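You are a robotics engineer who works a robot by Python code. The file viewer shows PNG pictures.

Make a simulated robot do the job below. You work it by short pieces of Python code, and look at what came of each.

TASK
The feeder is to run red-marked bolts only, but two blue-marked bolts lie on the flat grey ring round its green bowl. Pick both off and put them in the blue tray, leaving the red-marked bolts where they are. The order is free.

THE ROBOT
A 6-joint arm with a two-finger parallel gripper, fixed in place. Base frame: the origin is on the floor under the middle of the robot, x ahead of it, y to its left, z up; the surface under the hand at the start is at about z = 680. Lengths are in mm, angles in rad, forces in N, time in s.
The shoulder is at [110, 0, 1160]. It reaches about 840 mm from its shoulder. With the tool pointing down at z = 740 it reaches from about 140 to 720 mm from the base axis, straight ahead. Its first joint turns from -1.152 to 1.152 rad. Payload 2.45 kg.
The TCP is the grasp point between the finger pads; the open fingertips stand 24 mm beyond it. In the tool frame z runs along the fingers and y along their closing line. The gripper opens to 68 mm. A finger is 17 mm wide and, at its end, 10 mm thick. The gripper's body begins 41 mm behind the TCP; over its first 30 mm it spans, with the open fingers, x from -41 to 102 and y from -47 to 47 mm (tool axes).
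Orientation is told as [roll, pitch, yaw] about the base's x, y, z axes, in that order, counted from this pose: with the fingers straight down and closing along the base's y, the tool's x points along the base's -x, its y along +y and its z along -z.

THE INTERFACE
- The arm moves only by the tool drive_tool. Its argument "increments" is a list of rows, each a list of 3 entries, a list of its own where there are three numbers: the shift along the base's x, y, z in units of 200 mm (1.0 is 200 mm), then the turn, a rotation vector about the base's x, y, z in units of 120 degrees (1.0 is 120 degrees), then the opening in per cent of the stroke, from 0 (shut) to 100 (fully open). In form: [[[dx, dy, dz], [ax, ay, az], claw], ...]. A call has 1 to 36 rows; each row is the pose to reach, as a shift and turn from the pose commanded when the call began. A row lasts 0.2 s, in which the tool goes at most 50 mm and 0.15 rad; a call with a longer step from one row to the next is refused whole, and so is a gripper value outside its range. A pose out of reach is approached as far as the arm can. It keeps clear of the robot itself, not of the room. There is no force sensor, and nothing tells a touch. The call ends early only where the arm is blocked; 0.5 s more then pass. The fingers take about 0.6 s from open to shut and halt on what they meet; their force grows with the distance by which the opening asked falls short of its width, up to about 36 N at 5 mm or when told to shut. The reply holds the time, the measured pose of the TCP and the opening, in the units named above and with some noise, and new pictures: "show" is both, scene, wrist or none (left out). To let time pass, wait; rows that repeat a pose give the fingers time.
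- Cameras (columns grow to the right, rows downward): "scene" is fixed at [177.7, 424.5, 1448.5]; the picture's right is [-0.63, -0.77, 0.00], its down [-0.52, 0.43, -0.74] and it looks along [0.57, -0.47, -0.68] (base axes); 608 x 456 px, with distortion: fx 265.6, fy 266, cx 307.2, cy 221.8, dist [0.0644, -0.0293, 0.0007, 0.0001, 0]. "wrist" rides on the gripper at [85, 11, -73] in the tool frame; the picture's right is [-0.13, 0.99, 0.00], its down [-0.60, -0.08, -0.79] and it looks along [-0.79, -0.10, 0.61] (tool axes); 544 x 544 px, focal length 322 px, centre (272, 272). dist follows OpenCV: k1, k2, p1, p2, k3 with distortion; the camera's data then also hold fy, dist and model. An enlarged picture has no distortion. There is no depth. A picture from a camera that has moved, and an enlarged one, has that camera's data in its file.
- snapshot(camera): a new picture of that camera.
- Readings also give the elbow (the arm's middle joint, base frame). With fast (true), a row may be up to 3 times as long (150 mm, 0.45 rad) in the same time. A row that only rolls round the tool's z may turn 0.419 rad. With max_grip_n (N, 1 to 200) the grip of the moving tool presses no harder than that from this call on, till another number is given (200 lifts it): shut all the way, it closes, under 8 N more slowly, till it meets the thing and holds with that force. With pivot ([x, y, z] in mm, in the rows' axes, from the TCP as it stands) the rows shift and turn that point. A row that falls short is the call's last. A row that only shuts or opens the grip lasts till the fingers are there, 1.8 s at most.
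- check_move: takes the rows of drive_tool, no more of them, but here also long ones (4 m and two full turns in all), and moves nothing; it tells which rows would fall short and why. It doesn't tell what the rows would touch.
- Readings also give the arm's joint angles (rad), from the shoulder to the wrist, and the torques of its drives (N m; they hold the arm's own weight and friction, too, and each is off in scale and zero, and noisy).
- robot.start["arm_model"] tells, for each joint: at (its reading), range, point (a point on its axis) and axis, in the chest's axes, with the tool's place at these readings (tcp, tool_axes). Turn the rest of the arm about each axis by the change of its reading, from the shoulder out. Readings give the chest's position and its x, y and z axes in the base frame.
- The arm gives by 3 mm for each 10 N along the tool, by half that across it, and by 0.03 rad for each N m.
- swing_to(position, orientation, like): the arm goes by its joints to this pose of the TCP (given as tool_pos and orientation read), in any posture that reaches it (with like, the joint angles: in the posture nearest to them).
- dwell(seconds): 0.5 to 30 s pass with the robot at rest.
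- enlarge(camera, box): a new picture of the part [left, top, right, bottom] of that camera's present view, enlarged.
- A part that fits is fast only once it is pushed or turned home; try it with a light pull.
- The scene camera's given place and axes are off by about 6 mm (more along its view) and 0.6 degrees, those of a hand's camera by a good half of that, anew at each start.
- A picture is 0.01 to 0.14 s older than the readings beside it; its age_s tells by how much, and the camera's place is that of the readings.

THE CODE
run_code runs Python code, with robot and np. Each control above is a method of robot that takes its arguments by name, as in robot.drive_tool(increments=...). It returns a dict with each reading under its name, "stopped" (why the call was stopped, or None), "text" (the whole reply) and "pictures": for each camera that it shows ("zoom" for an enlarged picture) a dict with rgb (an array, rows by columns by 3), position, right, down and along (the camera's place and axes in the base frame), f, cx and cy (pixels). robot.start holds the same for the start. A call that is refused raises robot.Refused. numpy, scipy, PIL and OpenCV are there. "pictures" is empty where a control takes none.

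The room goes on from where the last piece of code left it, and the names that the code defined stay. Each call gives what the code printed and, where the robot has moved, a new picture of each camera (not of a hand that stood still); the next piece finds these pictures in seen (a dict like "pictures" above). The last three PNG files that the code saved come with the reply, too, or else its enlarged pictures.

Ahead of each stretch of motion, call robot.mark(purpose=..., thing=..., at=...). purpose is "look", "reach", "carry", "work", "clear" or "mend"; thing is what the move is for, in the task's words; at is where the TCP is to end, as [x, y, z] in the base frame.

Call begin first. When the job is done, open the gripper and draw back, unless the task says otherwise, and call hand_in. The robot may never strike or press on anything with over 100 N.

Request:
begin()

```text
The code runs in /workdir/runs/start0.
time: 0.0
tool_pos: [412.7, -139.9, 1154.4]
orientation: [0.0, 0.001, 0.001]
gripper_width: 68.0
joint angles: [0.436, -0.021, 0.0, 2.115, 0.0, 1.047, -0.435]
joint torques: [0.28, -5.44, -0.31, -4.59, -0.09, 0.11, 0.01]
elbow: [130.3, -8.0, 1476.9]
chest position: [109.9, -0.3, 1160.5]
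chest axes: [[1.0, -0.0002, 0.0], [0.0002, 1.0, 0.0], [0.0, 0.0, 1.0]]
at 0 s; pictures: scene, wrist
```

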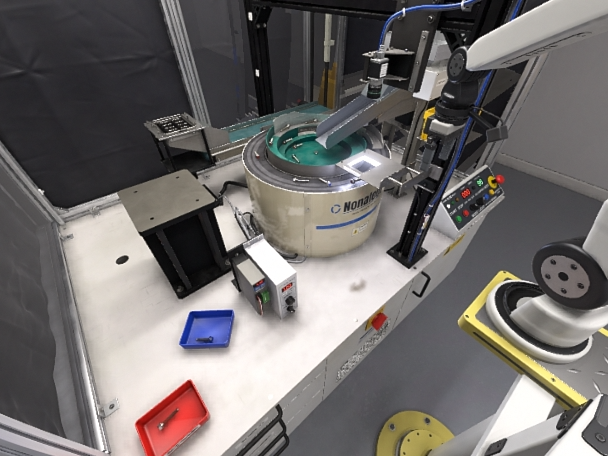

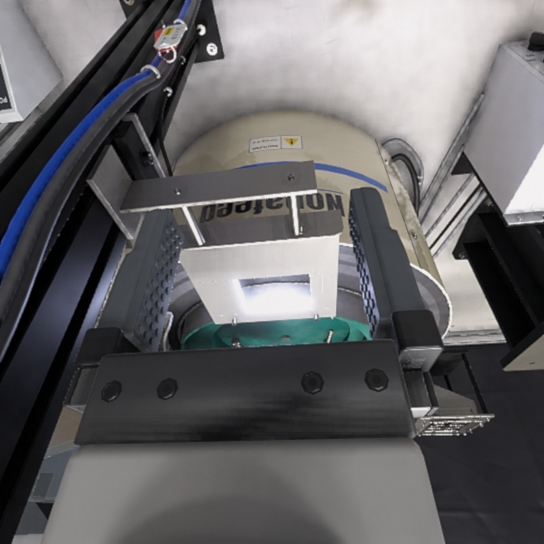

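```python
import json
print({k:(v if k!='pictures' else None) for k,v in robot.start.items()})
for k,p in robot.start['pictures'].items():
    print(k,{a:b for a,b in p.items() if a!='rgb'})
r=robot.enlarge(camera='scene',box=[230,100,400,230])
print({a:b for a,b in r['pictures']['zoom'].items() if a!='rgb'}, r['pictures']['zoom']['rgb'].shape)
z1=r['pictures']['zoom']
r=robot.enlarge(camera='scene',box=[245,135,335,200])
z2=r['pictures']['zoom']
r=robot.enlarge(camera='scene',box=[120,290,260,456])
z3=r['pictures']['zoom']
```

```text
{'stopped': None, 'text': 'time: 0.0\ntool_pos: [412.7, -139.9, 1154.4]\norientation: [0.0, 0.001, 0.001]\ngripper_width: 68.0\njoint angles: [0.436, -0.021, 0.0, 2.115, 0.0, 1.047, -0.435]\njoint torques: [0.28, -5.44, -0.31, -4.59, -0.09, 0.11, 0.01]\nelbow: [130.3, -8.0, 1476.9]\nchest position: [109.9, -0.3, 1160.5]\nchest axes: [[1.0, -0.0002, 0.0], [0.0002, 1.0, 0.0], [0.0, 0.0, 1.0]]', 'time': 0.0, 'tool_pos': [412.7, -139.9, 1154.4], 'orientation': [0.0, 0.001, 0.001], 'gripper_width': 68.0, 'joint angles': [0.436, -0.021, 0.0, 2.115, 0.0, 1.047, -0.435], 'joint torques': [0.28, -5.44, -0.31, -4.59, -0.09, 0.11, 0.01], 'elbow': [130.3, -8.0, 1476.9], 'chest position': [109.9, -0.3, 1160.5], 'chest axes': [[1.0, -0.0002, 0.0], [0.0002, 1.0, 0.0], [0.0, 0.0, 1.0]], 'pictures': None, 'arm_model': {'at': [0.43563, -0.02129, 0.0, 2.11499, -0.00017, 1.0479, -0.43546], 'range': [[-1.11701, 1.11701], [-0.31416, 2.70526], [0.0, 0.0], [0.03491, 2.56563], [-2.86234, 2.86234], [-2.00713, 2.00713], [-3.00197, 3.00197]], 'point': [[0.0, 0.0, -118.0], [0.0, 0.0, 0.0], [-1.8, 0.9, 95.0], [19.9, -9.2, 317.3], [119.1, -55.4, 287.3], [302.4, -140.8, 170.8], [302.4, -140.8, 104.8]], 'axis': [[0.0, 0.0, -1.0], [0.4221, 0.9066, 0.0], [0.0, 0.0, 0.0], [0.4221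, 0.9066, 0.0], [0.7854, -0.3657, -0.4994], [0.422, 0.9066, -0.0001], [-0.0001, -0.0001, -1.0]], 'slides': [False, False, False, False, False, False, False], 'tcp': [302.4, -140.8, -6.2], 'tool_axes': [[-1.0, 0.0003, 0.0001], [0.0003, 1.0, -0.0001], [-0.0001, -0.0001, -1.0]]}}
scene {'position': array([ 177.7,  424.5, 1448.5]), 'right': array([-0.6346, -0.7729,  0.    ]), 'down': array([-0.523 ,  0.4294, -0.7363]), 'along': array([ 0.5691, -0.4672, -0.6766]), 'f': 265.6, 'cx': 307.2, 'cy': 221.8, 'fy': 266.0, 'dist': array([ 0.0644, -0.0293,  0.0007,  0.0001,  0.    ]), 'model': 'radial', 'age_s': 0.047}
wrist {'position': array([ 327.1, -130.2, 1226.2]), 'right': array([1.278e-01, 9.918e-01, 2.000e-04]), 'down': array([ 0.6037, -0.0779,  0.7935]), 'along': array([ 0.787 , -0.1013, -0.6086]), 'f': 322.0, 'cx': 272.0, 'cy': 272.0, 'age_s': 0.051}
{'position': array([ 177.7,  424.5, 1448.5]), 'right': array([-0.6346, -0.7729,  0.    ]), 'down': array([-0.523 ,  0.4294, -0.7363]), 'along': array([ 0.5691, -0.4672, -0.6766]), 'f': 939.8, 'cx': 276.7, 'cy': 425.3, 'age_s': 0.047} (454, 608, 3)
at 0 s; pictures: 002_zoom.png, 003_zoom.png, 004_zoom.png
```

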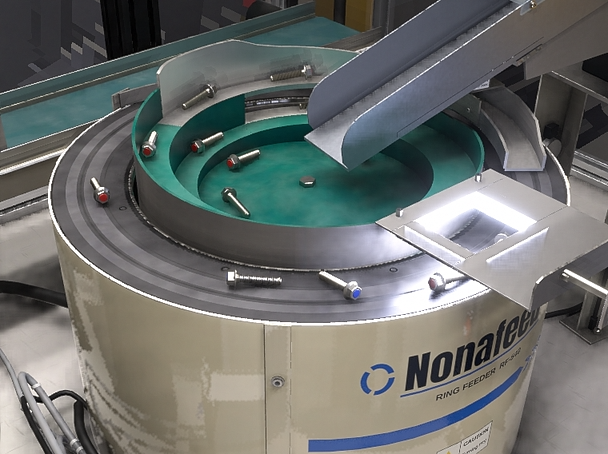

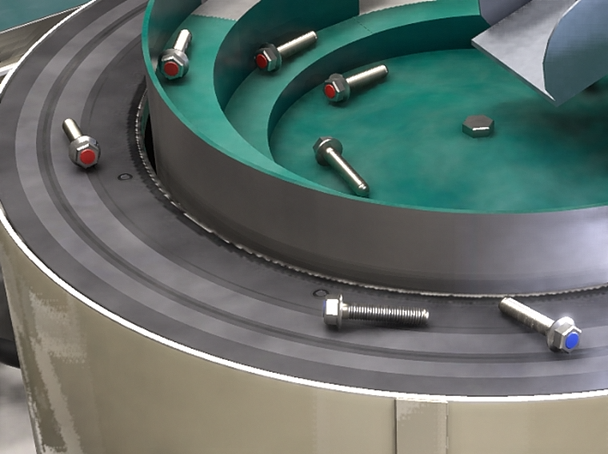

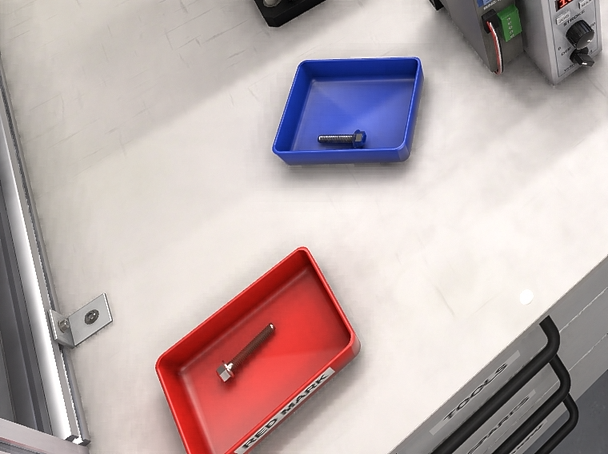

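```python
r=robot.enlarge(camera='scene',box=[285,165,340,195]); z4=r['pictures']['zoom']
r=robot.enlarge(camera='scene',box=[330,140,400,195]); z5=r['pictures']['zoom']
r=robot.enlarge(camera='wrist',box=[150,220,400,380]); z6=r['pictures']['zoom']
```

```text
at 0 s; pictures: 005_zoom.png, 006_zoom.png, 007_zoom.png
```

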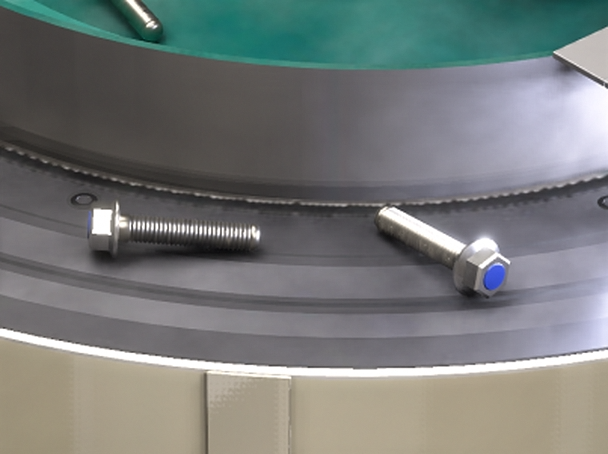

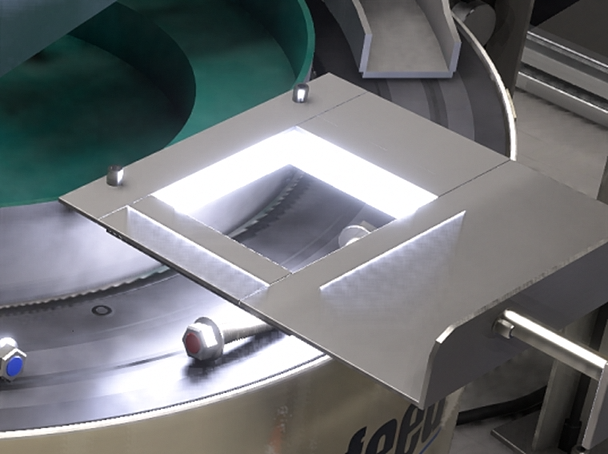

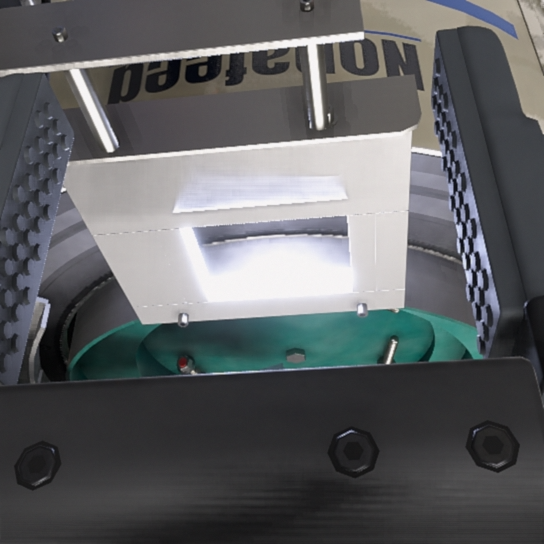

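```python
import cv2
from PIL import Image
S0=robot.start['pictures']['scene']; W0=robot.start['pictures']['wrist']
def ray(p,u,v):
    if p.get('dist') is not None:
        K=np.array([[p['f'],0,p['cx']],[0,p.get('fy',p['f']),p['cy']],[0,0,1]])
        x,y=cv2.undistortPoints(np.array([[[u,v]]],float),K,np.array(p['dist']))[0,0]
    else:
        x,y=(u-p['cx'])/p['f'],(v-p['cy'])/p['f']
    d=np.array(p['along'])+x*np.array(p['right'])+y*np.array(p['down'])
    return np.array(p['position'],float),d/np.linalg.norm(d)
def onz(p,u,v,z):
    o,d=ray(p,u,v); return o+d*(z-o[2])/d[2]
def tri(*obs):
    A=np.zeros((3,3));b=np.zeros(3);R=[]
    for p,u,v in obs:
        o,d=ray(p,u,v);M=np.eye(3)-np.outer(d,d);A+=M;b+=M@o;R.append((o,M))
    X=np.linalg.solve(A,b)
    return X.round(1),[round(float(np.linalg.norm(M@(X-o))),1) for o,M in R]
def proj(p,X):
    d=np.array(X,float)-p['position']; x,y,z=d@p['right'],d@p['down'],d@p['along']
    x/=z;y/=z
    if p.get('dist') is not None:
        k=p['dist'];r2=x*x+y*y;s=1+k[0]*r2+k[1]*r2*r2
        x,y=x*s+2*k[2]*x*y+k[3]*(r2+2*x*x),y*s+k[2]*(r2+2*y*y)+2*k[3]*x*y
    return np.array([p['cx']+p['f']*x,p['cy']+p.get('fy',p['f'])*y])
print('hex',tri((z1,307,181),(z6,295,355)))
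print('screwL',tri((z5,115,175),(z6,362,310)))
print('screwR',tri((z5,300,93),(z6,183,319)))
print('plate corner',tri((z5,59,199),(z6,404,308)))
print('plate corner2',tri((z5,331,72),(z6,142,324)))
print('plate corner3',tri((z5,419,403),(z6,411,133)))
print('bolt tip',tri((z2,364,190),(z6,394,340)))
r=robot.enlarge(camera='scene',box=[286,172,310,190]); z7=r['pictures']['zoom']
r=robot.enlarge(camera='wrist',box=[320,200,480,360]); z8=r['pictures']['zoom']
r=robot.enlarge(camera='scene',box=[300,0,540,180]); z9=r['pictures']['zoom']
```

```text
hex (array([ 856.1, -173.7,  968.4]), [0.6, 0.6])
screwL (array([ 673.6, -120.5, 1031.8]), [1.0, 1.0])
screwR (array([ 672.9, -222.1, 1031. ]), [0.7, 0.7])
plate corner (array([ 678.7,  -96.9, 1028.8]), [1.5, 1.5])
plate corner2 (array([ 679.2, -248.1, 1029. ]), [0.7, 0.7])
plate corner3 (array([ 517.2,  -98.9, 1035.1]), [10.0, 10.0])
bolt tip (array([853.7, -91.9, 960. ]), [1.7, 1.7])
at 0 s; pictures: 008_zoom.png, 009_zoom.png, 010_zoom.png
```

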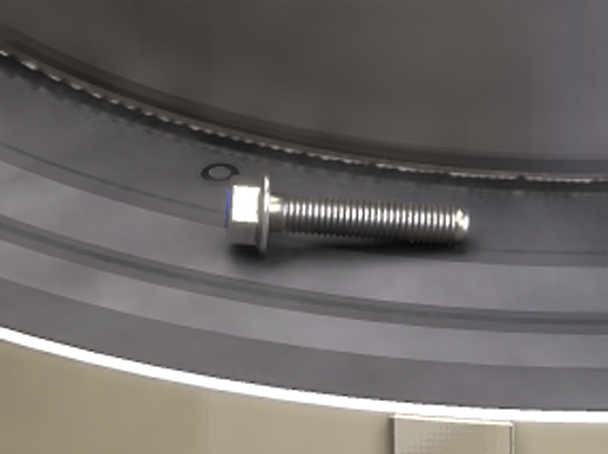

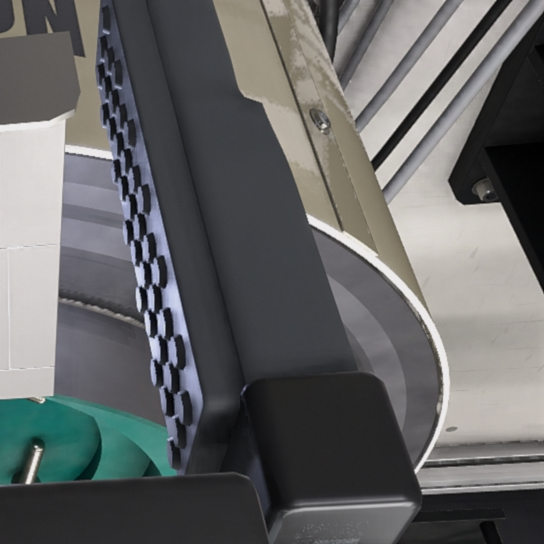

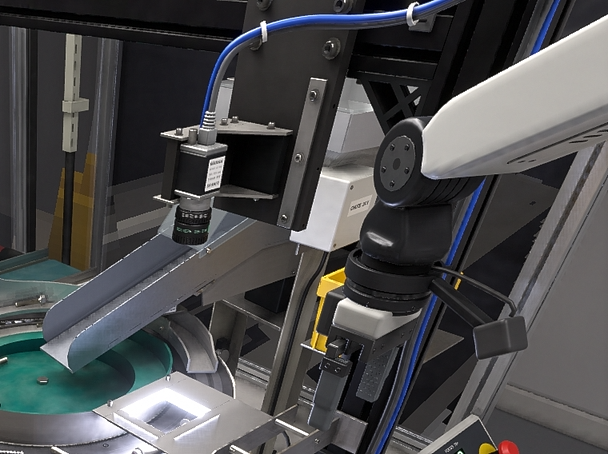

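```python
from scipy.optimize import least_squares
rim=[(z1,51,190),(z1,60,231),(z1,100,270),(z1,180,307),(z1,280,323),(z1,380,320),(z1,470,297),(z1,568,192),(z1,75,141),(z2,8,225),(z2,100,315),(z2,250,373),(z2,420,397),(z2,590,394),(z4,10,335),(z4,300,372),(z4,600,359)]
rimw=[(z8,70,149),(z8,108,155),(z8,320,224),(z8,400,284),(z8,446,390),(z8,425,458)]
def res(q,pts):
    return [np.linalg.norm(onz(p,u,v,q[2])[:2]-q[:2])-q[3] for p,u,v in pts]
f=least_squares(res,[856,-174,970,270],args=(rim+rimw,));print(f.x,np.round(f.fun,1))
for z in (960,970,980,990):
    f=least_squares(lambda q:res([q[0],q[1],z,q[2]],rim),[856,-174,270]);print(z,f.x.round(1),np.abs(f.fun).max())
    print('  A',onz(z7,228,213,z+8).round(1),onz(z7,470,226,z+5).round(1),'B',onz(z4,494,277,z+8).round(1),onz(z4,383,216,z+5).round(1))
for z in (680,700):
  print('tray',[onz(z3,u,v,z).round(0) for u,v in [(301,60),(422,57),(407,151),(273,152)]], onz(z3,343,139,685))
print('table',tri((S0,409,268),(W0,224,58)))
```

```text
[ 853.30749223 -170.11657764  979.25531374  264.2175464 ] [-1.9 -0.4 -1.   0.7 -0.5 -0.2 -1.4  2.5 -1.  -0.5  3.4  2.7  0.2 -0.1
  0.5  0.3  1.9 -2.  -2.1 -1.7 -1.6  0.   2.2]
960 [ 880.2 -194.7  275.2] 3.49144848226166
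  A [763.6   2.1 968. ] [731.8 -36.3 965. ] B [670.7 -71.9 968. ] [717.4 -71.2 965. ]
970 [ 865.8 -182.   269.5] 3.419975662287129
  A [751.4  10.9 978. ] [720.3 -26.7 975. ] B [660.4 -61.6 978. ] [706.3 -60.9 975. ]
980 [ 851.4 -169.3  263.9] 3.348502701025552
  A [739.2  19.6 988. ] [708.8 -17.2 985. ] B [650.1 -51.3 988. ] [695.1 -50.7 985. ]
990 [ 837.  -156.7  258.3] 3.277029955612477
  A [727.   28.4 998. ] [697.4  -7.7 995. ] B [639.9 -41.  998. ] [684.  -40.4 995. ]
tray [array([740., 432., 680.]), array([658., 327., 680.]), array([574., 388., 680.]), array([659., 493., 680.])] [623.73007205 432.9209109  685.        ]
tray [array([725., 432., 700.]), array([645., 329., 700.]), array([564., 389., 700.]), array([646., 491., 700.])] [623.73007205 432.9209109  685.        ]
table (array([ 442.9, -214.4,  717.5]), [46.1, 46.1])
at 0 s; pictures: none, as the robot has not moved
```

```python
C=np.array([853.3,-170.1])
for u,v in [(140,130),(160,192),(220,241),(330,280),(450,296),(590,292)]:
    P=onz(z2,u,v,979);print('inner ring edge',P.round(0),np.linalg.norm(P[:2]-C).round(1))
top=[(z2,144,45),(z2,160,95),(z2,230,155),(z2,350,197),(z2,480,212),(z2,590,208),(z5,313,40),(z5,290,85),(z1,484,160)]
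for z in (1010,1020,1030):
    print(z,[np.linalg.norm(onz(p,u,v,z)[:2]-C).round(0) for p,u,v in top])
# overhead camera
for z in (1200,1220,1240,1260): print('lens',z,onz(z9,191,240,z).round(0))
print('window',onz(z5,295,205,1029).round(0))
# controller & black stand
for nm,pts in dict(ctrl=[(243,245),(262,235),(297,271),(277,285)],stand=[(118,192),(186,170),(217,199),(138,232)]).items():
    for z in (820,860,900,940): print(nm,z,[onz(S0,u,v,z)[:2].round(0) for u,v in pts])
print('ctrl base',onz(S0,281,319,680).round(0),onz(S0,298,309,680).round(0),'stand base',onz(S0,180,299,680).round(0),onz(S0,232,268,680).round(0))
r=robot.enlarge(camera='scene',box=[100,150,320,360]); z10=r['pictures']['zoom']
r=robot.enlarge(camera='scene',box=[170,300,245,356]); z11=r['pictures']['zoom']
r=robot.enlarge(camera='scene',box=[420,20,530,160]); z12=r['pictures']['zoom']
```

```text
inner ring edge [950. -16. 979.] 182.1
inner ring edge [889.  11. 979.] 185.0
inner ring edge [831.  15. 979.] 186.0
inner ring edge [769.  -6. 979.] 184.4
inner ring edge [723. -41. 979.] 183.5
inner ring edge [683. -94. 979.] 186.0
1010 [np.float64(180.0), np.float64(170.0), np.float64(163.0), np.float64(159.0), np.float64(159.0), np.float64(163.0), np.float64(178.0), np.float64(172.0), np.float64(178.0)]
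1020 [np.float64(176.0), np.float64(174.0), np.float64(174.0), np.float64(175.0), np.float64(176.0), np.float64(179.0), np.float64(177.0), np.float64(176.0), np.float64(178.0)]
1030 [np.float64(175.0), np.float64(179.0), np.float64(186.0), np.float64(191.0), np.float64(193.0), np.float64(195.0), np.float64(178.0), np.float64(182.0), np.float64(181.0)]
lens 1200 [ 662. -211. 1200.]
lens 1220 [ 623. -159. 1220.]
lens 1240 [ 584. -108. 1240.]
lens 1260 [ 545.  -57. 1260.]
window [ 618. -159. 1029.]
ctrl 820 [array([752., 218.]), array([752., 147.]), array([562., 147.]), array([560., 219.])]
ctrl 860 [array([715., 231.]), array([715., 165.]), array([538., 165.]), array([536., 232.])]
ctrl 900 [array([679., 244.]), array([678., 182.]), array([513., 183.]), array([511., 245.])]
ctrl 940 [array([642., 257.]), array([642., 200.]), array([489., 200.]), array([487., 258.])]
stand 820 [array([1304.,  449.]), array([1300.,  188.]), array([1025.,  176.]), array([1022.,  452.])]
stand 860 [array([1232.,  447.]), array([1229.,  203.]), array([971., 191.]), array([968., 451.])]
stand 900 [array([1161.,  446.]), array([1157.,  218.]), array([917., 207.]), array([914., 449.])]
stand 940 [array([1089.,  444.]), array([1086.,  233.]), array([863., 223.]), array([861., 447.])]
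ctrl base [538. 232. 680.] [531. 172. 680.] stand base [801. 441. 680.] [806. 256. 680.]
at 0 s; pictures: 011_zoom.png, 012_zoom.png, 013_zoom.png
```

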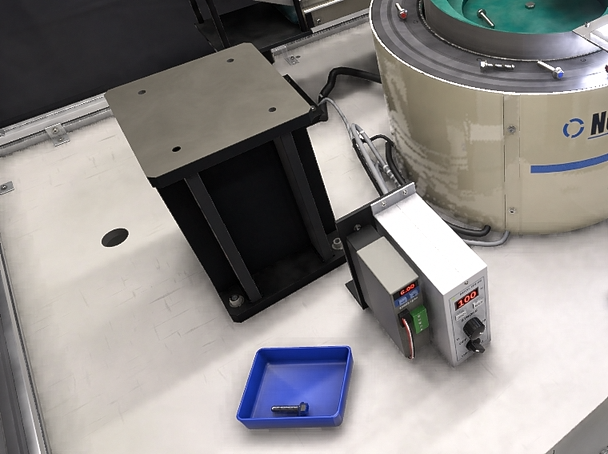

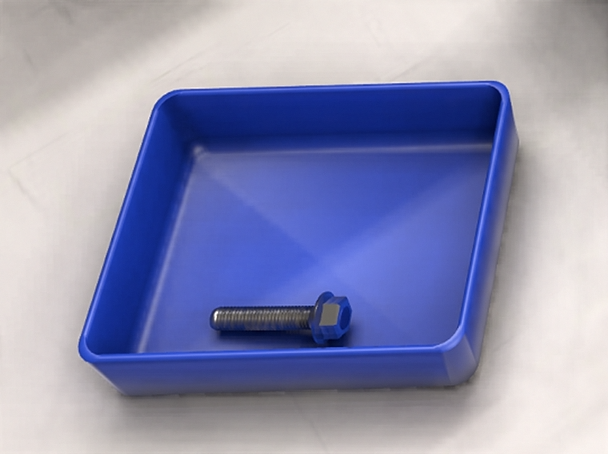

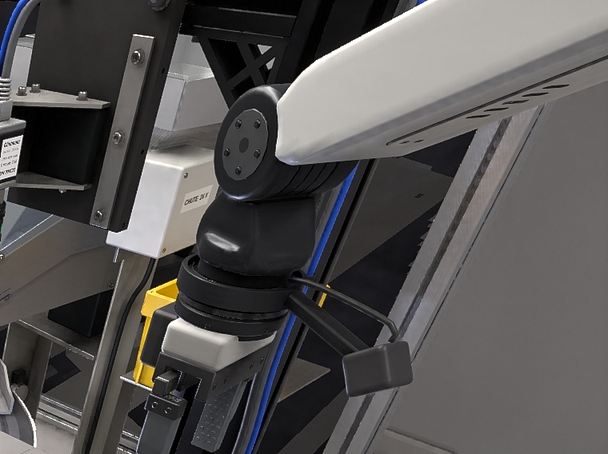

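```python
from scipy.spatial.transform import Rotation as Rot, Slerp
R0=np.diag([-1.,1,-1])
def Rof(yaw,lean=0):  # lean: fingertips point outward
    return Rot.from_euler('z',yaw,degrees=True)*Rot.from_euler('y',-lean,degrees=True)
cmd=dict(p=np.array([412.6,-140.2,1154.4]),R=Rot.identity(),g=100.)
def row(p,R,g):
    return [list(map(float,(np.array(p)-cmd['p'])/200)),list(map(float,(R*cmd['R'].inv()).as_rotvec()/np.radians(120))),float(g)]
def chk(lst):
    return robot.check_move(increments=[row(p,R,40) for p,R in lst])['text']
print(chk([([672,-53,1085],Rof(0)),([672,-53,1003],Rof(0))]))
print(chk([([730,3,1085],Rof(50)),([730,3,1003],Rof(50))]))
for L in (15,20,25,30):
    print(L,chk([([640,100,1060],Rof(10)),([600,370,900],Rof(30,L)),([625,385,712],Rof(30,L))]))
for z in (800,820,840): print('ctrl2',z,[onz(z10,u,v,z).round(0) for u,v in [(358,252),(385,237),(418,279),(394,296),(336,222)]])
print(onz(z10,408,358,690).round(0),onz(z10,346,285,682).round(0),onz(z10,362,309,682).round(0))
for z in (700,705,710): print('tray',z,[onz(z11,u,v,z).round(0) for u,v in [(160,90),(510,82),(462,350),(76,360)]])
print('bolt in tray',onz(z11,211,319,687),onz(z11,350,318,690))
```

```text
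every row is in reach
every row is in reach
15 every row is in reach
20 every row is in reach
25 every row is in reach
30 every row is in reach
ctrl2 800 [array([706., 267., 800.]), array([706., 224., 800.]), array([615., 227., 800.]), array([612., 265., 800.]), array([776., 265., 800.])]
ctrl2 820 [array([690., 272., 820.]), array([690., 230., 820.]), array([601., 233., 820.]), array([599., 270., 820.]), array([758., 270., 820.])]
ctrl2 840 [array([674., 277., 840.]), array([673., 236., 840.]), array([588., 239., 840.]), array([585., 275., 840.]), array([739., 275., 840.])]
[585. 276. 690.] [756. 284. 682.] [702. 286. 682.]
tray 700 [array([725., 433., 700.]), array([646., 330., 700.]), array([566., 391., 700.]), array([646., 493., 700.])]
tray 705 [array([722., 433., 705.]), array([642., 331., 705.]), array([564., 391., 705.]), array([643., 493., 705.])]
tray 710 [array([718., 432., 710.]), array([639., 332., 710.]), array([561., 391., 710.]), array([640., 492., 710.])]
bolt in tray [638.58087108 452.63194787 687.        ] [606.43278276 415.02828251 690.        ]
at 0 s; pictures: scene, wrist
```

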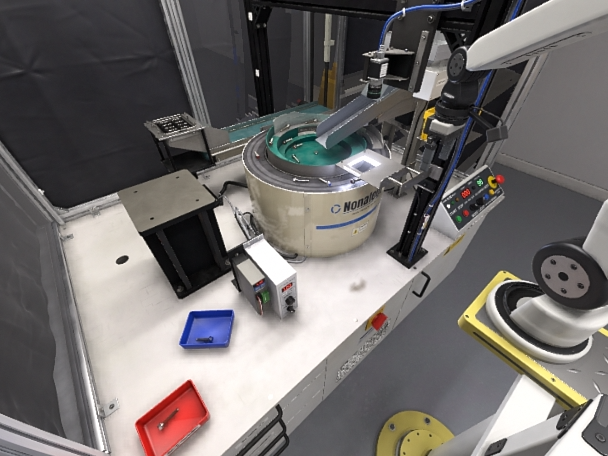

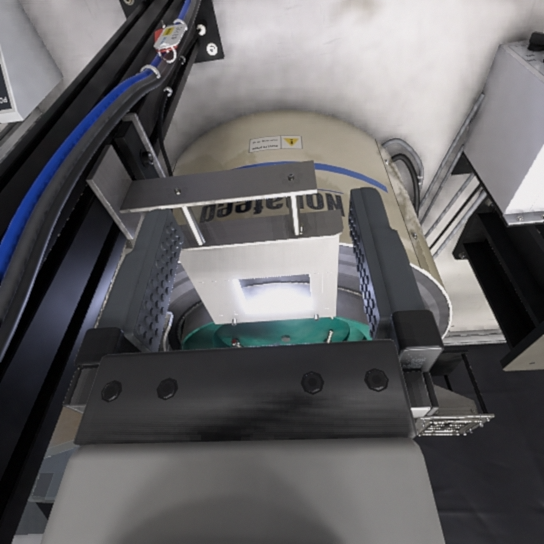

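```python
from math import comb
def bez(P,n=400):
    P=np.array(P,float);t=np.linspace(0,1,n)[:,None];k=len(P)-1
    return sum(comb(k,i)*t**i*(1-t)**(k-i)*P[i] for i in range(k+1))
def plan(ctrl,R1=None,g1=None,vmax=38,rspan=(0,1),gspan=(0,1),nmin=3,curve=None):
    pts=bez([cmd['p']]+list(ctrl)) if curve is None else curve
    s=np.r_[0,np.cumsum(np.linalg.norm(np.diff(pts,axis=0),axis=1))];L=s[-1]
    R1=cmd['R'] if R1 is None else R1; g1=cmd['g'] if g1 is None else g1
    rv=(R1*cmd['R'].inv()).as_rotvec()
    sm=lambda x:(lambda y:y*y*(3-2*y))(np.clip(x,0,1))
    for n in range(nmin,37):
        t=np.linspace(0,1,1001);a=min(0.5,3/n);v=np.minimum(1,np.minimum(t,1-t)/a);u=np.cumsum(v);u=(u-u[0])/(u[-1]-u[0])
        us=np.interp(np.arange(n+1)/n,t,u)
        P=np.stack([np.interp(us*L,s,pts[:,i]) for i in range(3)],1)
        fr=sm((us-rspan[0])/(rspan[1]-rspan[0])); fg=np.clip((us-gspan[0])/(gspan[1]-gspan[0]),0,1)
        if np.linalg.norm(np.diff(P,axis=0),axis=1).max()<=vmax and np.diff(fr).max()*np.linalg.norm(rv)<=0.13: break
    return [(P[i],Rot.from_rotvec(rv*fr[i])*cmd['R'],cmd['g']+(g1-cmd['g'])*fg[i]) for i in range(1,n+1)]
def run(seq,show='both',**kw):
    r=robot.drive_tool(increments=[row(*s) for s in seq],show=show,**kw)
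    cmd.update(p=np.array(seq[-1][0],float),R=seq[-1][1],g=seq[-1][2])
    print('stopped',r['stopped'],'t',r['time'],'pos',r['tool_pos'],'ori',r['orientation'],'w',r['gripper_width'],'cmd',cmd['p'].round(1),'\n q',r['joint angles'],'tq',r['joint torques'])
    return r
zf1=robot.enlarge(camera='wrist',box=[90,160,450,400])['pictures']['zoom']
robot.mark(purpose='reach',thing='first blue-marked bolt',at=[671,-52,1001])
seq=plan([[470,-55,1150],[600,-45,1130],[671,-52,1070]],Rof(0),42,gspan=(0.1,0.8))
r1=run(seq); W1=r1['pictures']['wrist']
w1=robot.enlarge(camera='wrist',box=[170,60,370,260])['pictures']['zoom']
```

```text
stopped None t 2.6 pos [671.9, -54.4, 1071.6] ori [0.0, 0.005, 0.0] w 29.1 cmd [ 671.  -52. 1070.] 
 q [0.094, 0.771, 0.0, 1.236, -0.002, 1.14, -0.094] tq [0.54, -12.58, -0.31, -4.5, -0.08, 0.02, -0.02]
at 3 s; pictures: scene, wrist, 021_zoom.png, 023_zoom.png
```

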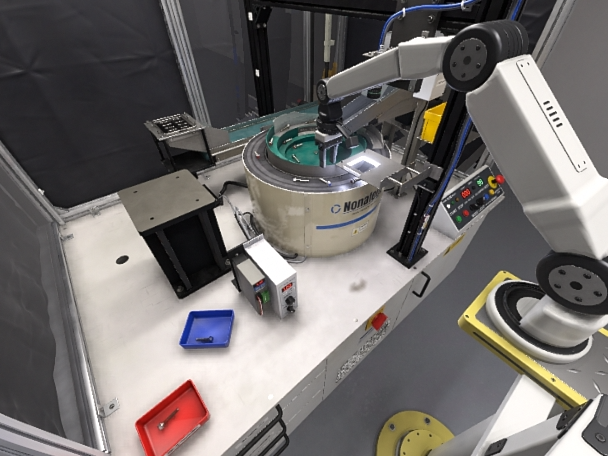

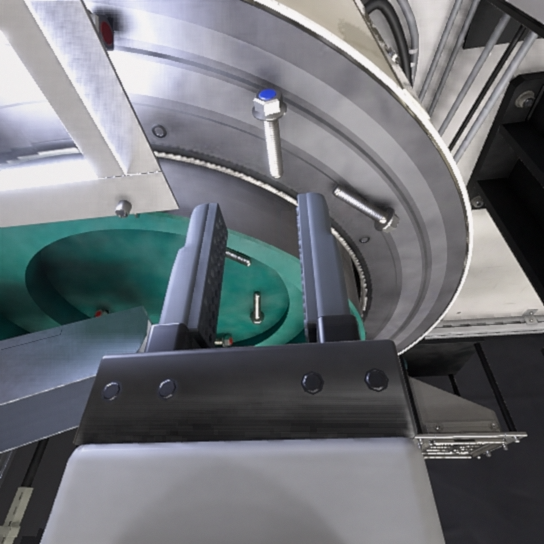

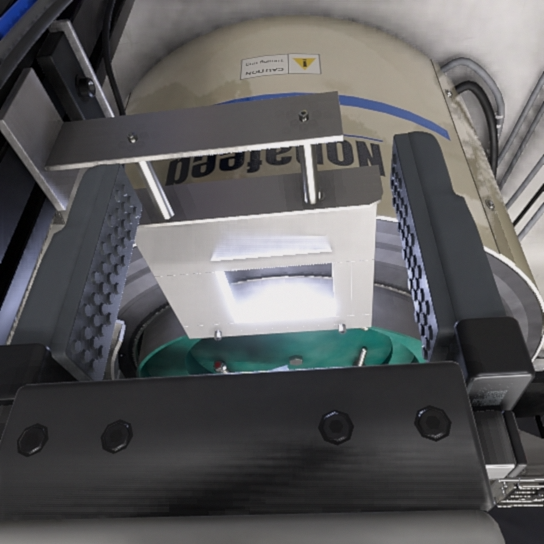

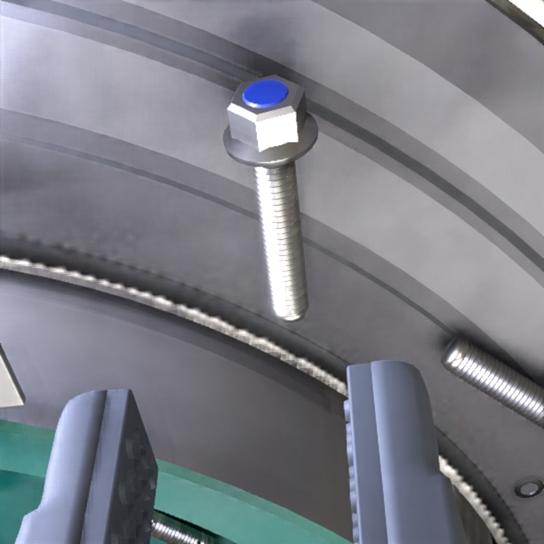

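```python
w1b=robot.enlarge(camera='wrist',box=[310,160,420,270])['pictures']['zoom']
w1c=robot.enlarge(camera='wrist',box=[80,100,220,240])['pictures']['zoom']
sg=robot.enlarge(camera='scene',box=[295,120,365,195])['pictures']['zoom']
print('B mark',tri((z4,494,277),(w1,265,94)))
print('B tip',tri((z4,383,214),(w1,291,312)))
print('A tip',tri((z7,468,226),(w1,452,356)))
print('plate corner w-w',tri((z6,404,308),(w1,24,404)),'s-w',tri((z5,59,199),(w1,24,404)))
print('screw w-w',tri((z6,362,310),(W1,123,208)),'s-w',tri((z5,115,175),(W1,123,208)))
def toolframe(r):
    return np.array(r['tool_pos']),Rot.from_euler('xyz',r['orientation']).as_matrix()@R0
p,Rm=toolframe(r1)
for sgn in (-1,1):
    for x in (8.5,-8.5):
        print(sgn,x,proj(w1,p+Rm@[x,sgn*r1['gripper_width']/2,24]).round(0),proj(w1,p+Rm@[x,sgn*(r1['gripper_width']/2+10),24]).round(0))
p0,Rm0=toolframe(robot.start)
for sgn in (-1,1):
    print(sgn,proj(zf1,p0+Rm0@[8.5,sgn*34,24]).round(0),proj(zf1,p0+Rm0@[8.5,sgn*44,24]).round(0))
print(W1['position'],W1['age_s'])
```

```text
B mark (array([654.6, -55. , 984.3]), [0.6, 0.6])
B tip (array([701.8, -56. , 980.6]), [0.8, 0.8])
A tip (array([716.1, -21. , 981.4]), [2.0, 2.0])
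plate corner w-w (array([ 678.3,  -97.9, 1031.4]), [0.9, 0.9]) s-w (array([ 685.5, -103.3, 1022.2]), [0.9, 0.9])
screw w-w (array([ 672.7, -121.2, 1034.1]), [0.8, 0.8]) s-w (array([ 681. , -128.9, 1024.3]), [0.0, 0.0])
-1 8.5 [168. 374.] [ 98. 382.]
-1 -8.5 [193. 461.] [130. 467.]
1 8.5 [377. 352.] [452. 345.]
1 -8.5 [382. 443.] [449. 437.]
-1 [143. 157.] [105. 161.]
1 [417. 129.] [460. 124.]
[ 586.7  -43.5 1144.8] 0.049
at 3 s; pictures: 025_zoom.png, 026_zoom.png, 027_zoom.png
```

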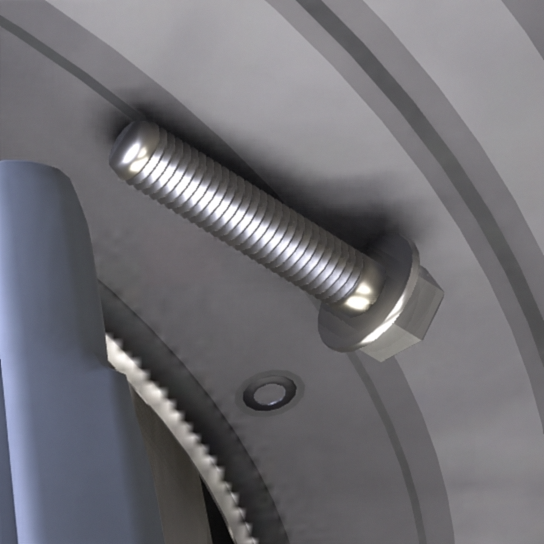

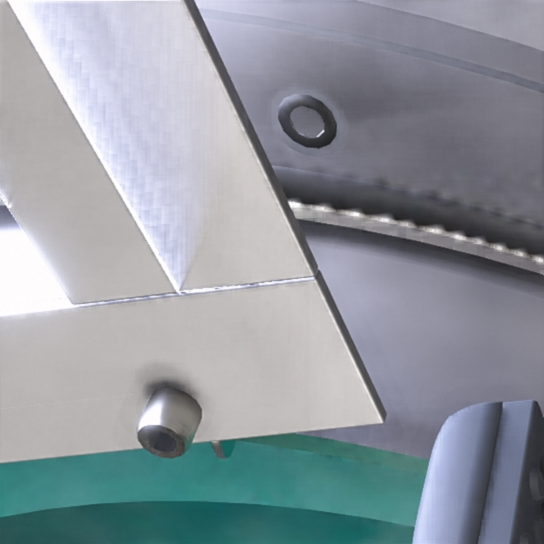

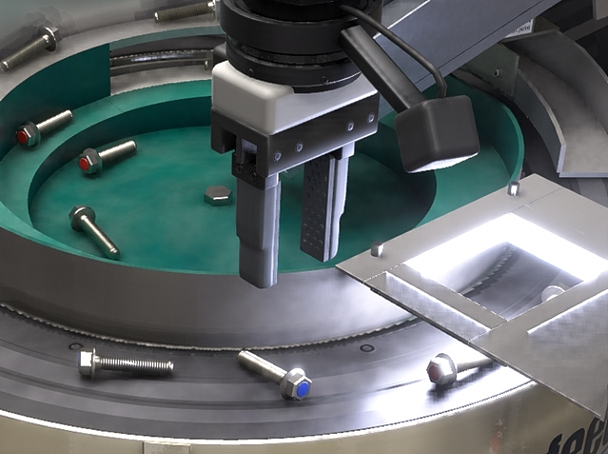

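```python
wf=robot.enlarge(camera='wrist',box=[170,180,350,360])['pictures']['zoom']
wb=robot.enlarge(camera='wrist',box=[70,200,430,560-16])['pictures']['zoom']
sf=robot.enlarge(camera='scene',box=[310,148,354,184])['pictures']['zoom']
for sgn in (-1,1):
    for x in (8.5,-8.5):
        print(sgn,x,proj(sf,p+Rm@[x,sgn*r1['gripper_width']/2,24]).round(0),proj(sf,p+Rm@[x,sgn*(r1['gripper_width']/2+10),24]).round(0))
print(sf['f'],wf['f'],wb['f'])
```

```text
-1 8.5 [308. 192.] [339. 178.]
-1 -8.5 [258. 163.] [289. 150.]
1 8.5 [214. 234.] [181. 249.]
1 -8.5 [164. 204.] [132. 219.]
3371.0 973.2 486.6
at 3 s; pictures: 028_zoom.png, 029_zoom.png, 030_zoom.png
```

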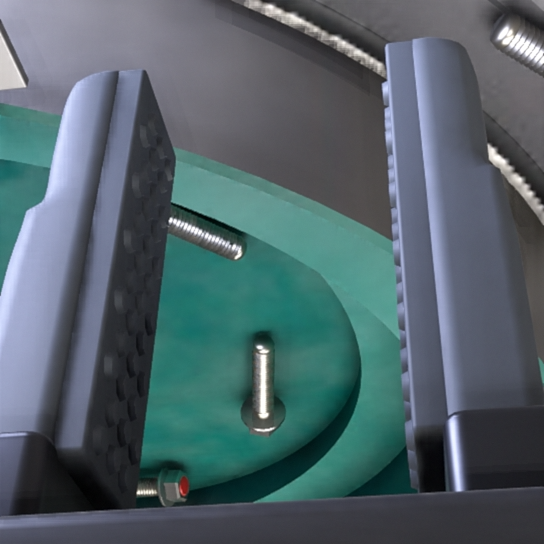

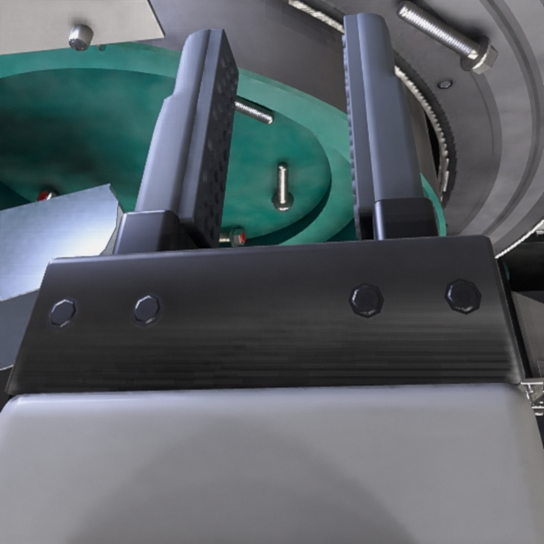

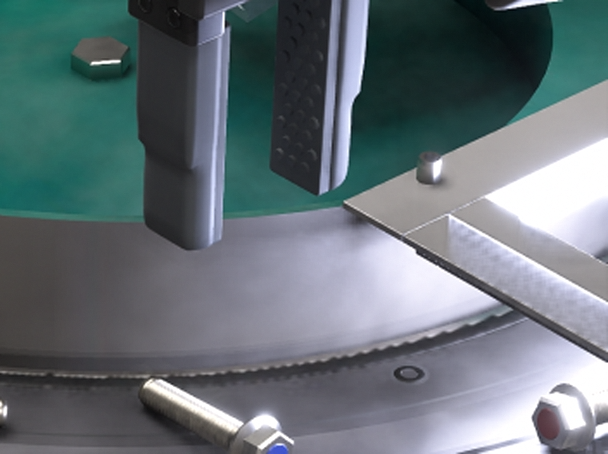

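```python
def corr(p,x,tf=None):
    q={k:v for k,v in p.items()}
    if tf is None: dR=Rot.from_rotvec(x[3:6]).as_matrix(); dp=x[:3]
    else:
        Rm=tf[1]; dR=Rm@Rot.from_rotvec(x[3:6]).as_matrix()@Rm.T; dp=Rm@x[:3]
    q['position']=np.array(p['position'])+dp
    for k in ('right','down','along'): q[k]=dR@np.array(p[k])
    return q
T0=toolframe(robot.start);T1=toolframe(r1)
# landmark: list of (pic, toolframe or None, u, v)
LM={'plate':[(z5,None,59,199),(sf,None,343,204),(z6,T0,404,308),(w1c,T1,384,421)],
 'screw':[(z5,None,115,170),(sf,None,429,157),(z6,T0,362,313),(w1c,T1,162,441)],
 'screwR':[(z5,None,300,88),(z6,T0,183,322)],
 'plate2':[(z5,None,331,72),(z6,T0,142,324)],
 'seam':[(sf,None,403,235),(w1c,T1,316,277),(z6,T0,404,291)],
 'hex':[(sf,None,101,51),(z6,T0,295,357)],
 'ring1':[(sf,None,409,373),(w1c,T1,307,121)],
 'ring2':[(z7,None,219,172),(w1b,T1,270,392)],
 'Bmark':[(z4,None,494,277),(w1,T1,265,94)],
 'Btip':[(z4,None,383,214),(w1,T1,291,310)],
 'Atip':[(z7,None,468,226),(w1b,T1,132,146)],
}
del LM['seam'][2]
wv=r1['gripper_width']
def BA(extra=None,verbose=True):
    names=list(LM)
    X0=np.array([tri(*[(p,u,v) for p,t,u,v in LM[n]])[0] for n in names])
    def resid(x):
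        xs,xw=x[:6],x[6:12];dl,hw,zt=x[12:15];sx,sz,s1,s2=x[15:19];X=x[19:].reshape(-1,3);R=[]
        R+=list(xs[:3]/5)+list(xs[3:]/0.008)+list(xw[:3]/3)+list(xw[3:]/0.005)+[(dl-0.7)/0.5,(hw-8.2)/0.4,(zt-24)/0.5]
        def e(p,t,P,u,v,sig=0.5):
            q=corr(p,xs if t is None else xw,t);d=np.linalg.norm(P-q['position'])
            return list((proj(q,P)-[u,v])/p['f']*d/sig)
        for n,P in zip(names,X):
            for p,t,u,v in LM[n]: R+=e(p,t,P,u,v,0.8 if (t is None or t is T0) else 0.5)
        tp=lambda T,a:T[0]+T[1]@np.array(a)
        R+=e(wf,T1,tp(T1,[hw,-wv/2-dl,zt]),145,70,.3)+e(wf,T1,tp(T1,[hw,wv/2+dl,zt]),386,43,.3)+e(wf,T1,tp(T1,[-hw,-wv/2-dl,zt]),176,152,.4)
        R+=e(zf1,T0,tp(T0,[hw,-34-dl,zt]),122,164,.5)+e(zf1,T0,tp(T0,[hw,34+dl,zt]),393,135,.5)
        R+=e(sf,None,tp(T1,[hw,-wv/2-dl,zt]),319,195,.7)+e(sf,None,tp(T1,[-hw,-wv/2-dl,zt]),270,168,.7)
        for y,u,v in [(-s2,63,312),(-s1,147,309),(s1,367,300),(s2,463,296)]: R+=e(wb,T1,tp(T1,[sx,y,sz]),u,v,.2)
        R+=[(sx-20)/10,(sz+50)/10]
        return np.array(R)
    f=least_squares(resid,np.r_[np.zeros(12),0.7,8.2,24,20,-50,15,28,X0.ravel()],x_scale='jac')
    sd=np.sqrt(np.diag(np.linalg.inv(f.jac.T@f.jac)))
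    if verbose:
        print('cost',f.cost,len(f.fun),'max',np.abs(f.fun).max());print('scene',f.x[:3].round(1),np.degrees(f.x[3:6]).round(2),'wrist',f.x[6:9].round(1),np.degrees(f.x[9:12]).round(2),f.x[12:19].round(1))
        for n,P,s in zip(names,f.x[19:].reshape(-1,3),sd[19:].reshape(-1,3)): print(n,P.round(1),s.round(1))
    return f.x[:6],f.x[6:12],dict(zip(names,f.x[19:].reshape(-1,3)))
xs,xw,PT=BA()
```

```text
cost 11.466145463609612 91 max 2.2398149903047693
scene [1.4 1.1 0.7] [ 0.19 -0.26 -0.14] wrist [1.  5.8 0.7] [ 0.15 -0.21  0.26] [  0.6   7.9  24.   18.  -49.5  16.   29.1]
plate [ 678.7  -93.8 1030.3] [1.2 0.9 1.4]
screw [ 674.  -117.7 1035.5] [1.2 1.  1.4]
screwR [ 673.1 -218.6 1034.2] [2.  1.7 1.7]
plate2 [ 679.2 -244.8 1030.1] [2.3 1.9 1.9]
seam [ 658.7  -93.9 1030.5] [1.5 1.2 2. ]
hex [ 855.6 -171.2  972.2] [3.1 1.9 2.3]
ring1 [ 666.3 -109.3  981.6] [1.3 1.2 2.1]
ring2 [765.1   5.8 981.4] [1.7 0.6 1.7]
Bmark [652.2 -49.3 989.6] [1.  0.5 1.6]
Btip [698.1 -50.4 985.8] [1.3 0.6 1.7]
Atip [713.  -16.2 986.1] [1.3 0.5 1.6]
at 3 s; pictures: none, as the robot has not moved
```

```python
off=np.array([0.6,-1.8,1.0])  # measured minus commanded
tgt=np.array([671.5,-49.8,1026])
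seq=plan([tgt-off+[0,0,20],tgt-off],Rof(-1.3),42,vmax=20)
r2=run(seq); T2=toolframe(r2); W2=r2['pictures']['wrist']
w2=robot.enlarge(camera='wrist',box=[180,90,360,270])['pictures']['zoom']
w2c=robot.enlarge(camera='wrist',box=[60,130,200,270])['pictures']['zoom']
s2=robot.enlarge(camera='scene',box=[305,158,353,194])['pictures']['zoom']
for n in ('Bmark','Btip'): print(n,proj(corr(w2,xw,T2),PT[n]).round(0))
print('ring1',proj(corr(w2c,xw,T2),PT['ring1']).round(0),'ring2',proj(corr(W2,xw,T2),PT['ring2']).round(0))
```

```text
stopped None t 3.8 pos [671.9, -50.3, 1024.0] ori [-0.002, 0.004, -0.017] w 29.1 cmd [ 670.9  -48.  1025. ] 
 q [0.087, 0.838, 0.0, 1.269, -0.002, 1.038, -0.07] tq [0.61, -12.42, -0.37, -4.86, -0.07, 0.07, -0.03]
Bmark [231. 190.]
Btip [279. 432.]
ring1 [270. 232.] ring2 [375. 292.]
at 4 s; pictures: scene, wrist, 032_zoom.png, 033_zoom.png, 034_zoom.png
```

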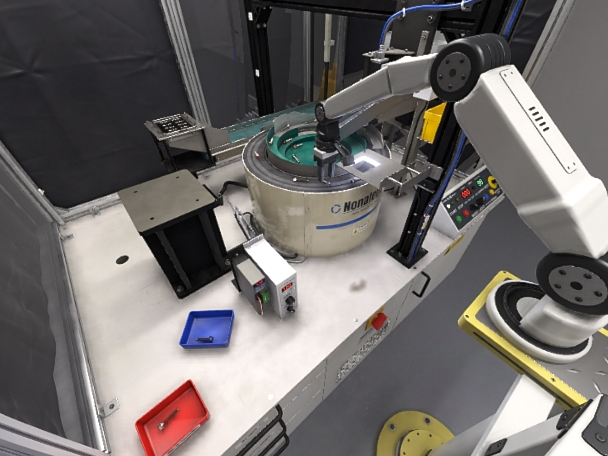

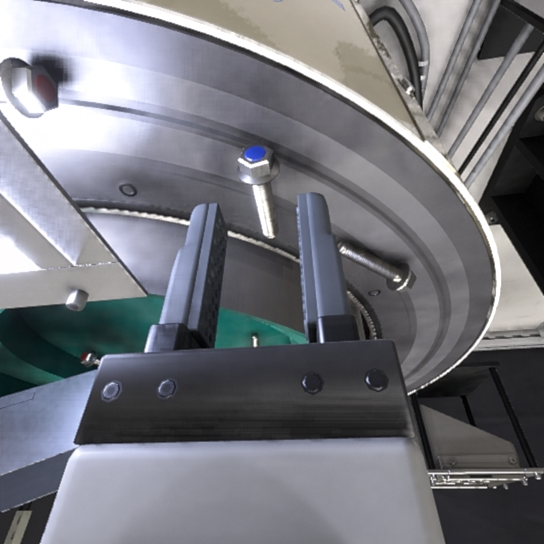

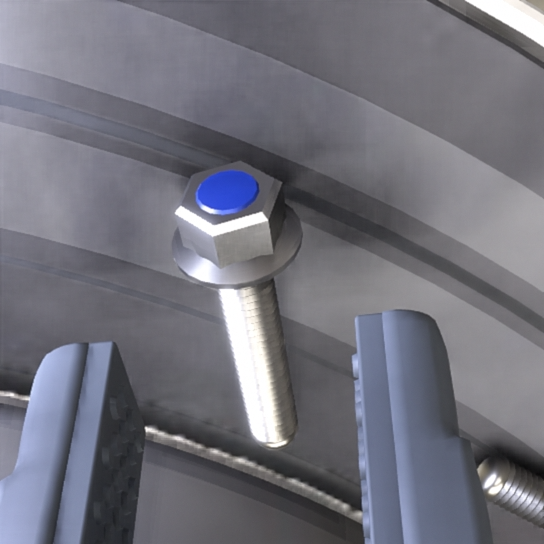

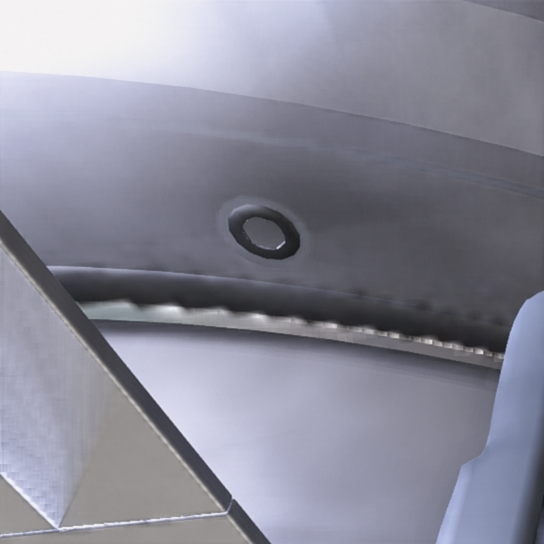

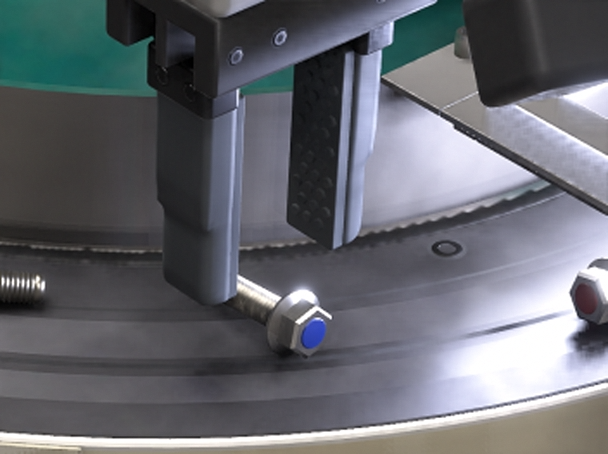

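```python
LM['Bmark'].append((w2,T2,227,191)); LM['Btip'].append((w2,T2,274,433)); LM['ring1'].append((w2c,T2,264,232)); LM['seam'].append((w2c,T2,229,512))
LM['ring2'].append((W2,T2,374.5,293)); LM['screw'].append((W2,T2,74.5,305))
xs,xw,PT=BA()
print('scene fingertip pred',proj(corr(s2,xs),T2[0]+T2[1]@[7.9,-15.1,24]),proj(corr(s2,xs),T2[0]+T2[1]@[-7.9,-15.1,24]))
q=corr(w2,xw,T2)
a=onz(q,173,248,989);b=onz(q,302,232,989);print('flange',a,b,np.linalg.norm(a-b))
```

```text
cost 14.871050304187923 103 max 2.4140477710291335
scene [ 2.3  0.8 -0.4] [ 0.13 -0.27 -0.16] wrist [0.7 5.8 1.2] [ 0.25 -0.26  0.22] [  0.5   7.9  24.   17.4 -48.9  16.1  29.2]
plate [ 678.7  -93.8 1030.4] [1.2 0.8 1.3]
screw [ 673.7 -117.6 1035.9] [1.1 0.9 1.2]
screwR [ 673.  -218.5 1034.5] [2.  1.5 1.7]
plate2 [ 679.1 -244.6 1030.5] [2.2 1.7 1.8]
seam [ 658.4  -93.6 1031.2] [1.3 1.  1.5]
hex [ 855.1 -171.1  972.7] [2.9 1.7 2.1]
ring1 [ 666.3 -109.3  982.1] [1.3 1.1 1.9]
ring2 [764.9   5.4 981.7] [1.6 0.5 1.4]
Bmark [652.3 -49.6 989.7] [1.  0.4 1.5]
Btip [698.2 -50.8 985.9] [1.3 0.5 1.5]
Atip [712.9 -16.4 986.4] [1.3 0.5 1.6]
scene fingertip pred [330.82099489 253.43889671] [286.78095515 225.58017286]
flange [659.7032632  -58.38561567 989.        ] [659.78258582 -41.6135891  989.        ] 16.77221415164872
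at 4 s; pictures: none, as the robot has not moved
```

```python
g=cmd['p']+np.array([671.5,-50.1,1007.3])-np.array(r2['tool_pos'])
seq=plan([g],None,42,vmax=10)
seq+=[(g,cmd['R'],42),(g,cmd['R'],0)]
r3=run(seq,max_grip_n=25); T3=toolframe(r3)
w3=robot.enlarge(camera='wrist',box=[180,130,360,310])['pictures']['zoom']
s3=robot.enlarge(camera='scene',box=[305,158,353,194])['pictures']['zoom']
```

```text
stopped None t 5.6 pos [670.7, -48.0, 1007.7] ori [-0.002, 0.004, -0.026] w 6.7 cmd [ 670.5  -47.8 1008.3] 
 q [0.086, 0.857, 0.0, 1.285, -0.002, 1.004, -0.061] tq [0.24, -12.24, -0.35, -4.72, -0.07, 0.16, -0.04]
at 6 s; pictures: scene, wrist, 037_zoom.png, 038_zoom.png
```

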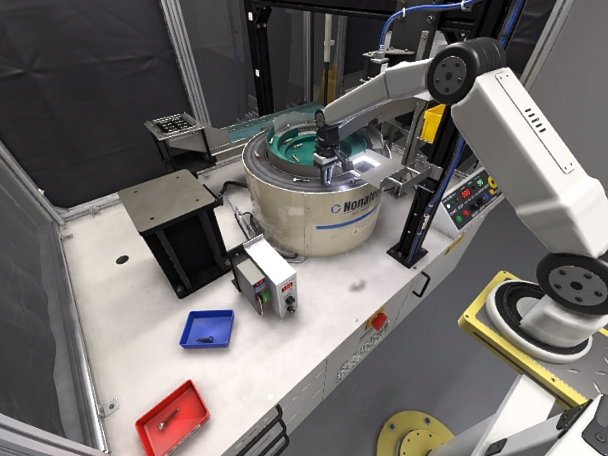

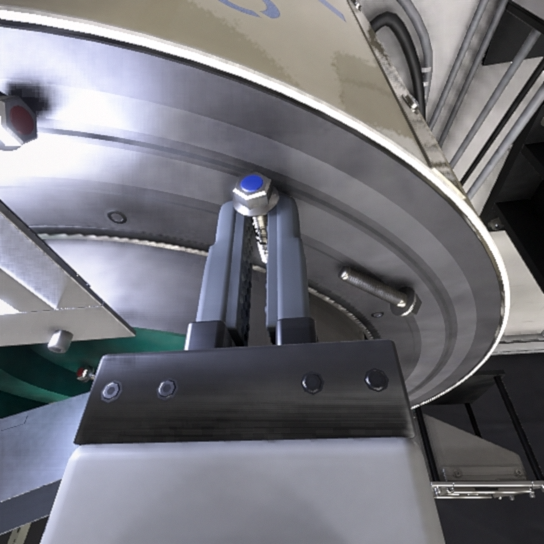

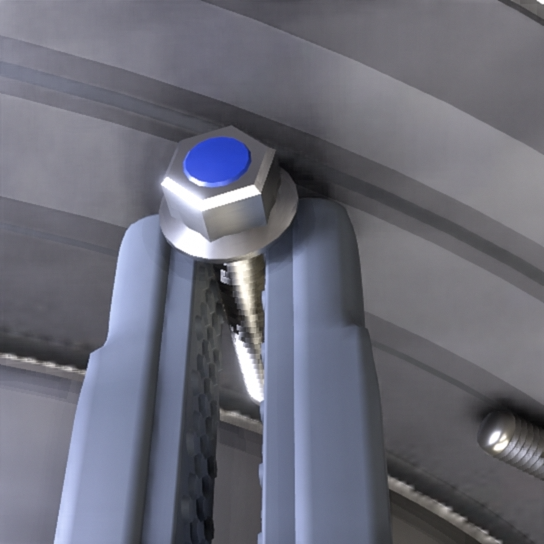

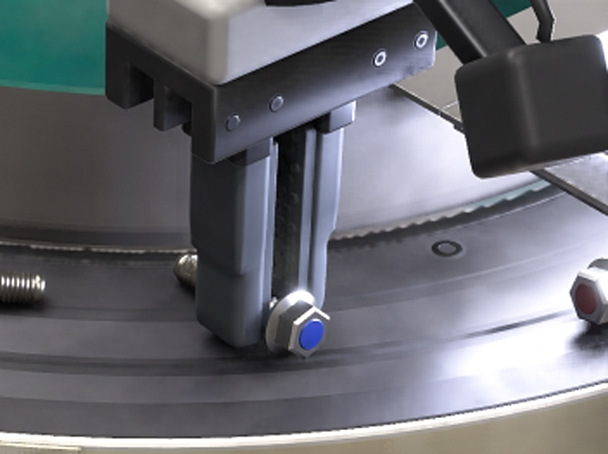

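```python
robot.mark(purpose='carry',thing='first blue-marked bolt to the blue tray',at=[628,376,718])
p0_=cmd['p']
from scipy.interpolate import PchipInterpolator
def spline(way,n=600):
    W=np.array([cmd['p']]+list(way),float);s=np.r_[0,np.cumsum(np.linalg.norm(np.diff(W,axis=0),axis=1))]
    return PchipInterpolator(s,W)(np.linspace(0,s[-1],n))
cur=spline([p0_+[0,1,22],[662,-15,1062],[635,120,1050],[612,280,975],[616,360,880],[624,375,775]])
seq=plan(None,Rof(40,23),0,vmax=42,rspan=(0.1,0.85),curve=cur)
for s in seq: print(s[0].round(0),np.degrees(s[1].as_euler('xyz')).round(0))
print(robot.check_move(increments=[row(*s) for s in seq])['text'])
```

```text
[ 671.  -48. 1015.] [ 0.  0. -1.]
[ 670.  -45. 1036.] [ 0.  0. -1.]
[ 664.  -22. 1060.] [ 0. -0. -1.]
[ 655.   18. 1061.] [ 0. -1. -0.]
[ 646.   58. 1058.] [ 1. -2.  2.]
[ 639.   99. 1053.] [ 1. -4.  6.]
[ 632.  139. 1046.] [ 2. -7. 10.]
[ 625.  178. 1034.] [  2. -10.  16.]
[ 618.  215. 1016.] [  2. -13.  21.]
[614. 250. 995.] [  2. -16.  26.]
[612. 284. 972.] [  1. -18.  31.]
[613. 316. 945.] [  1. -21.  35.]
[614. 343. 914.] [  0. -22.  39.]
[616. 361. 877.] [  0. -23.  40.]
[619. 370. 836.] [  0. -23.  40.]
[622. 374. 802.] [  0. -23.  40.]
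[623. 375. 782.] [  0. -23.  40.]
[624. 375. 775.] [  0. -23.  40.]
every row is in reach
at 6 s; pictures: scene, wrist
```

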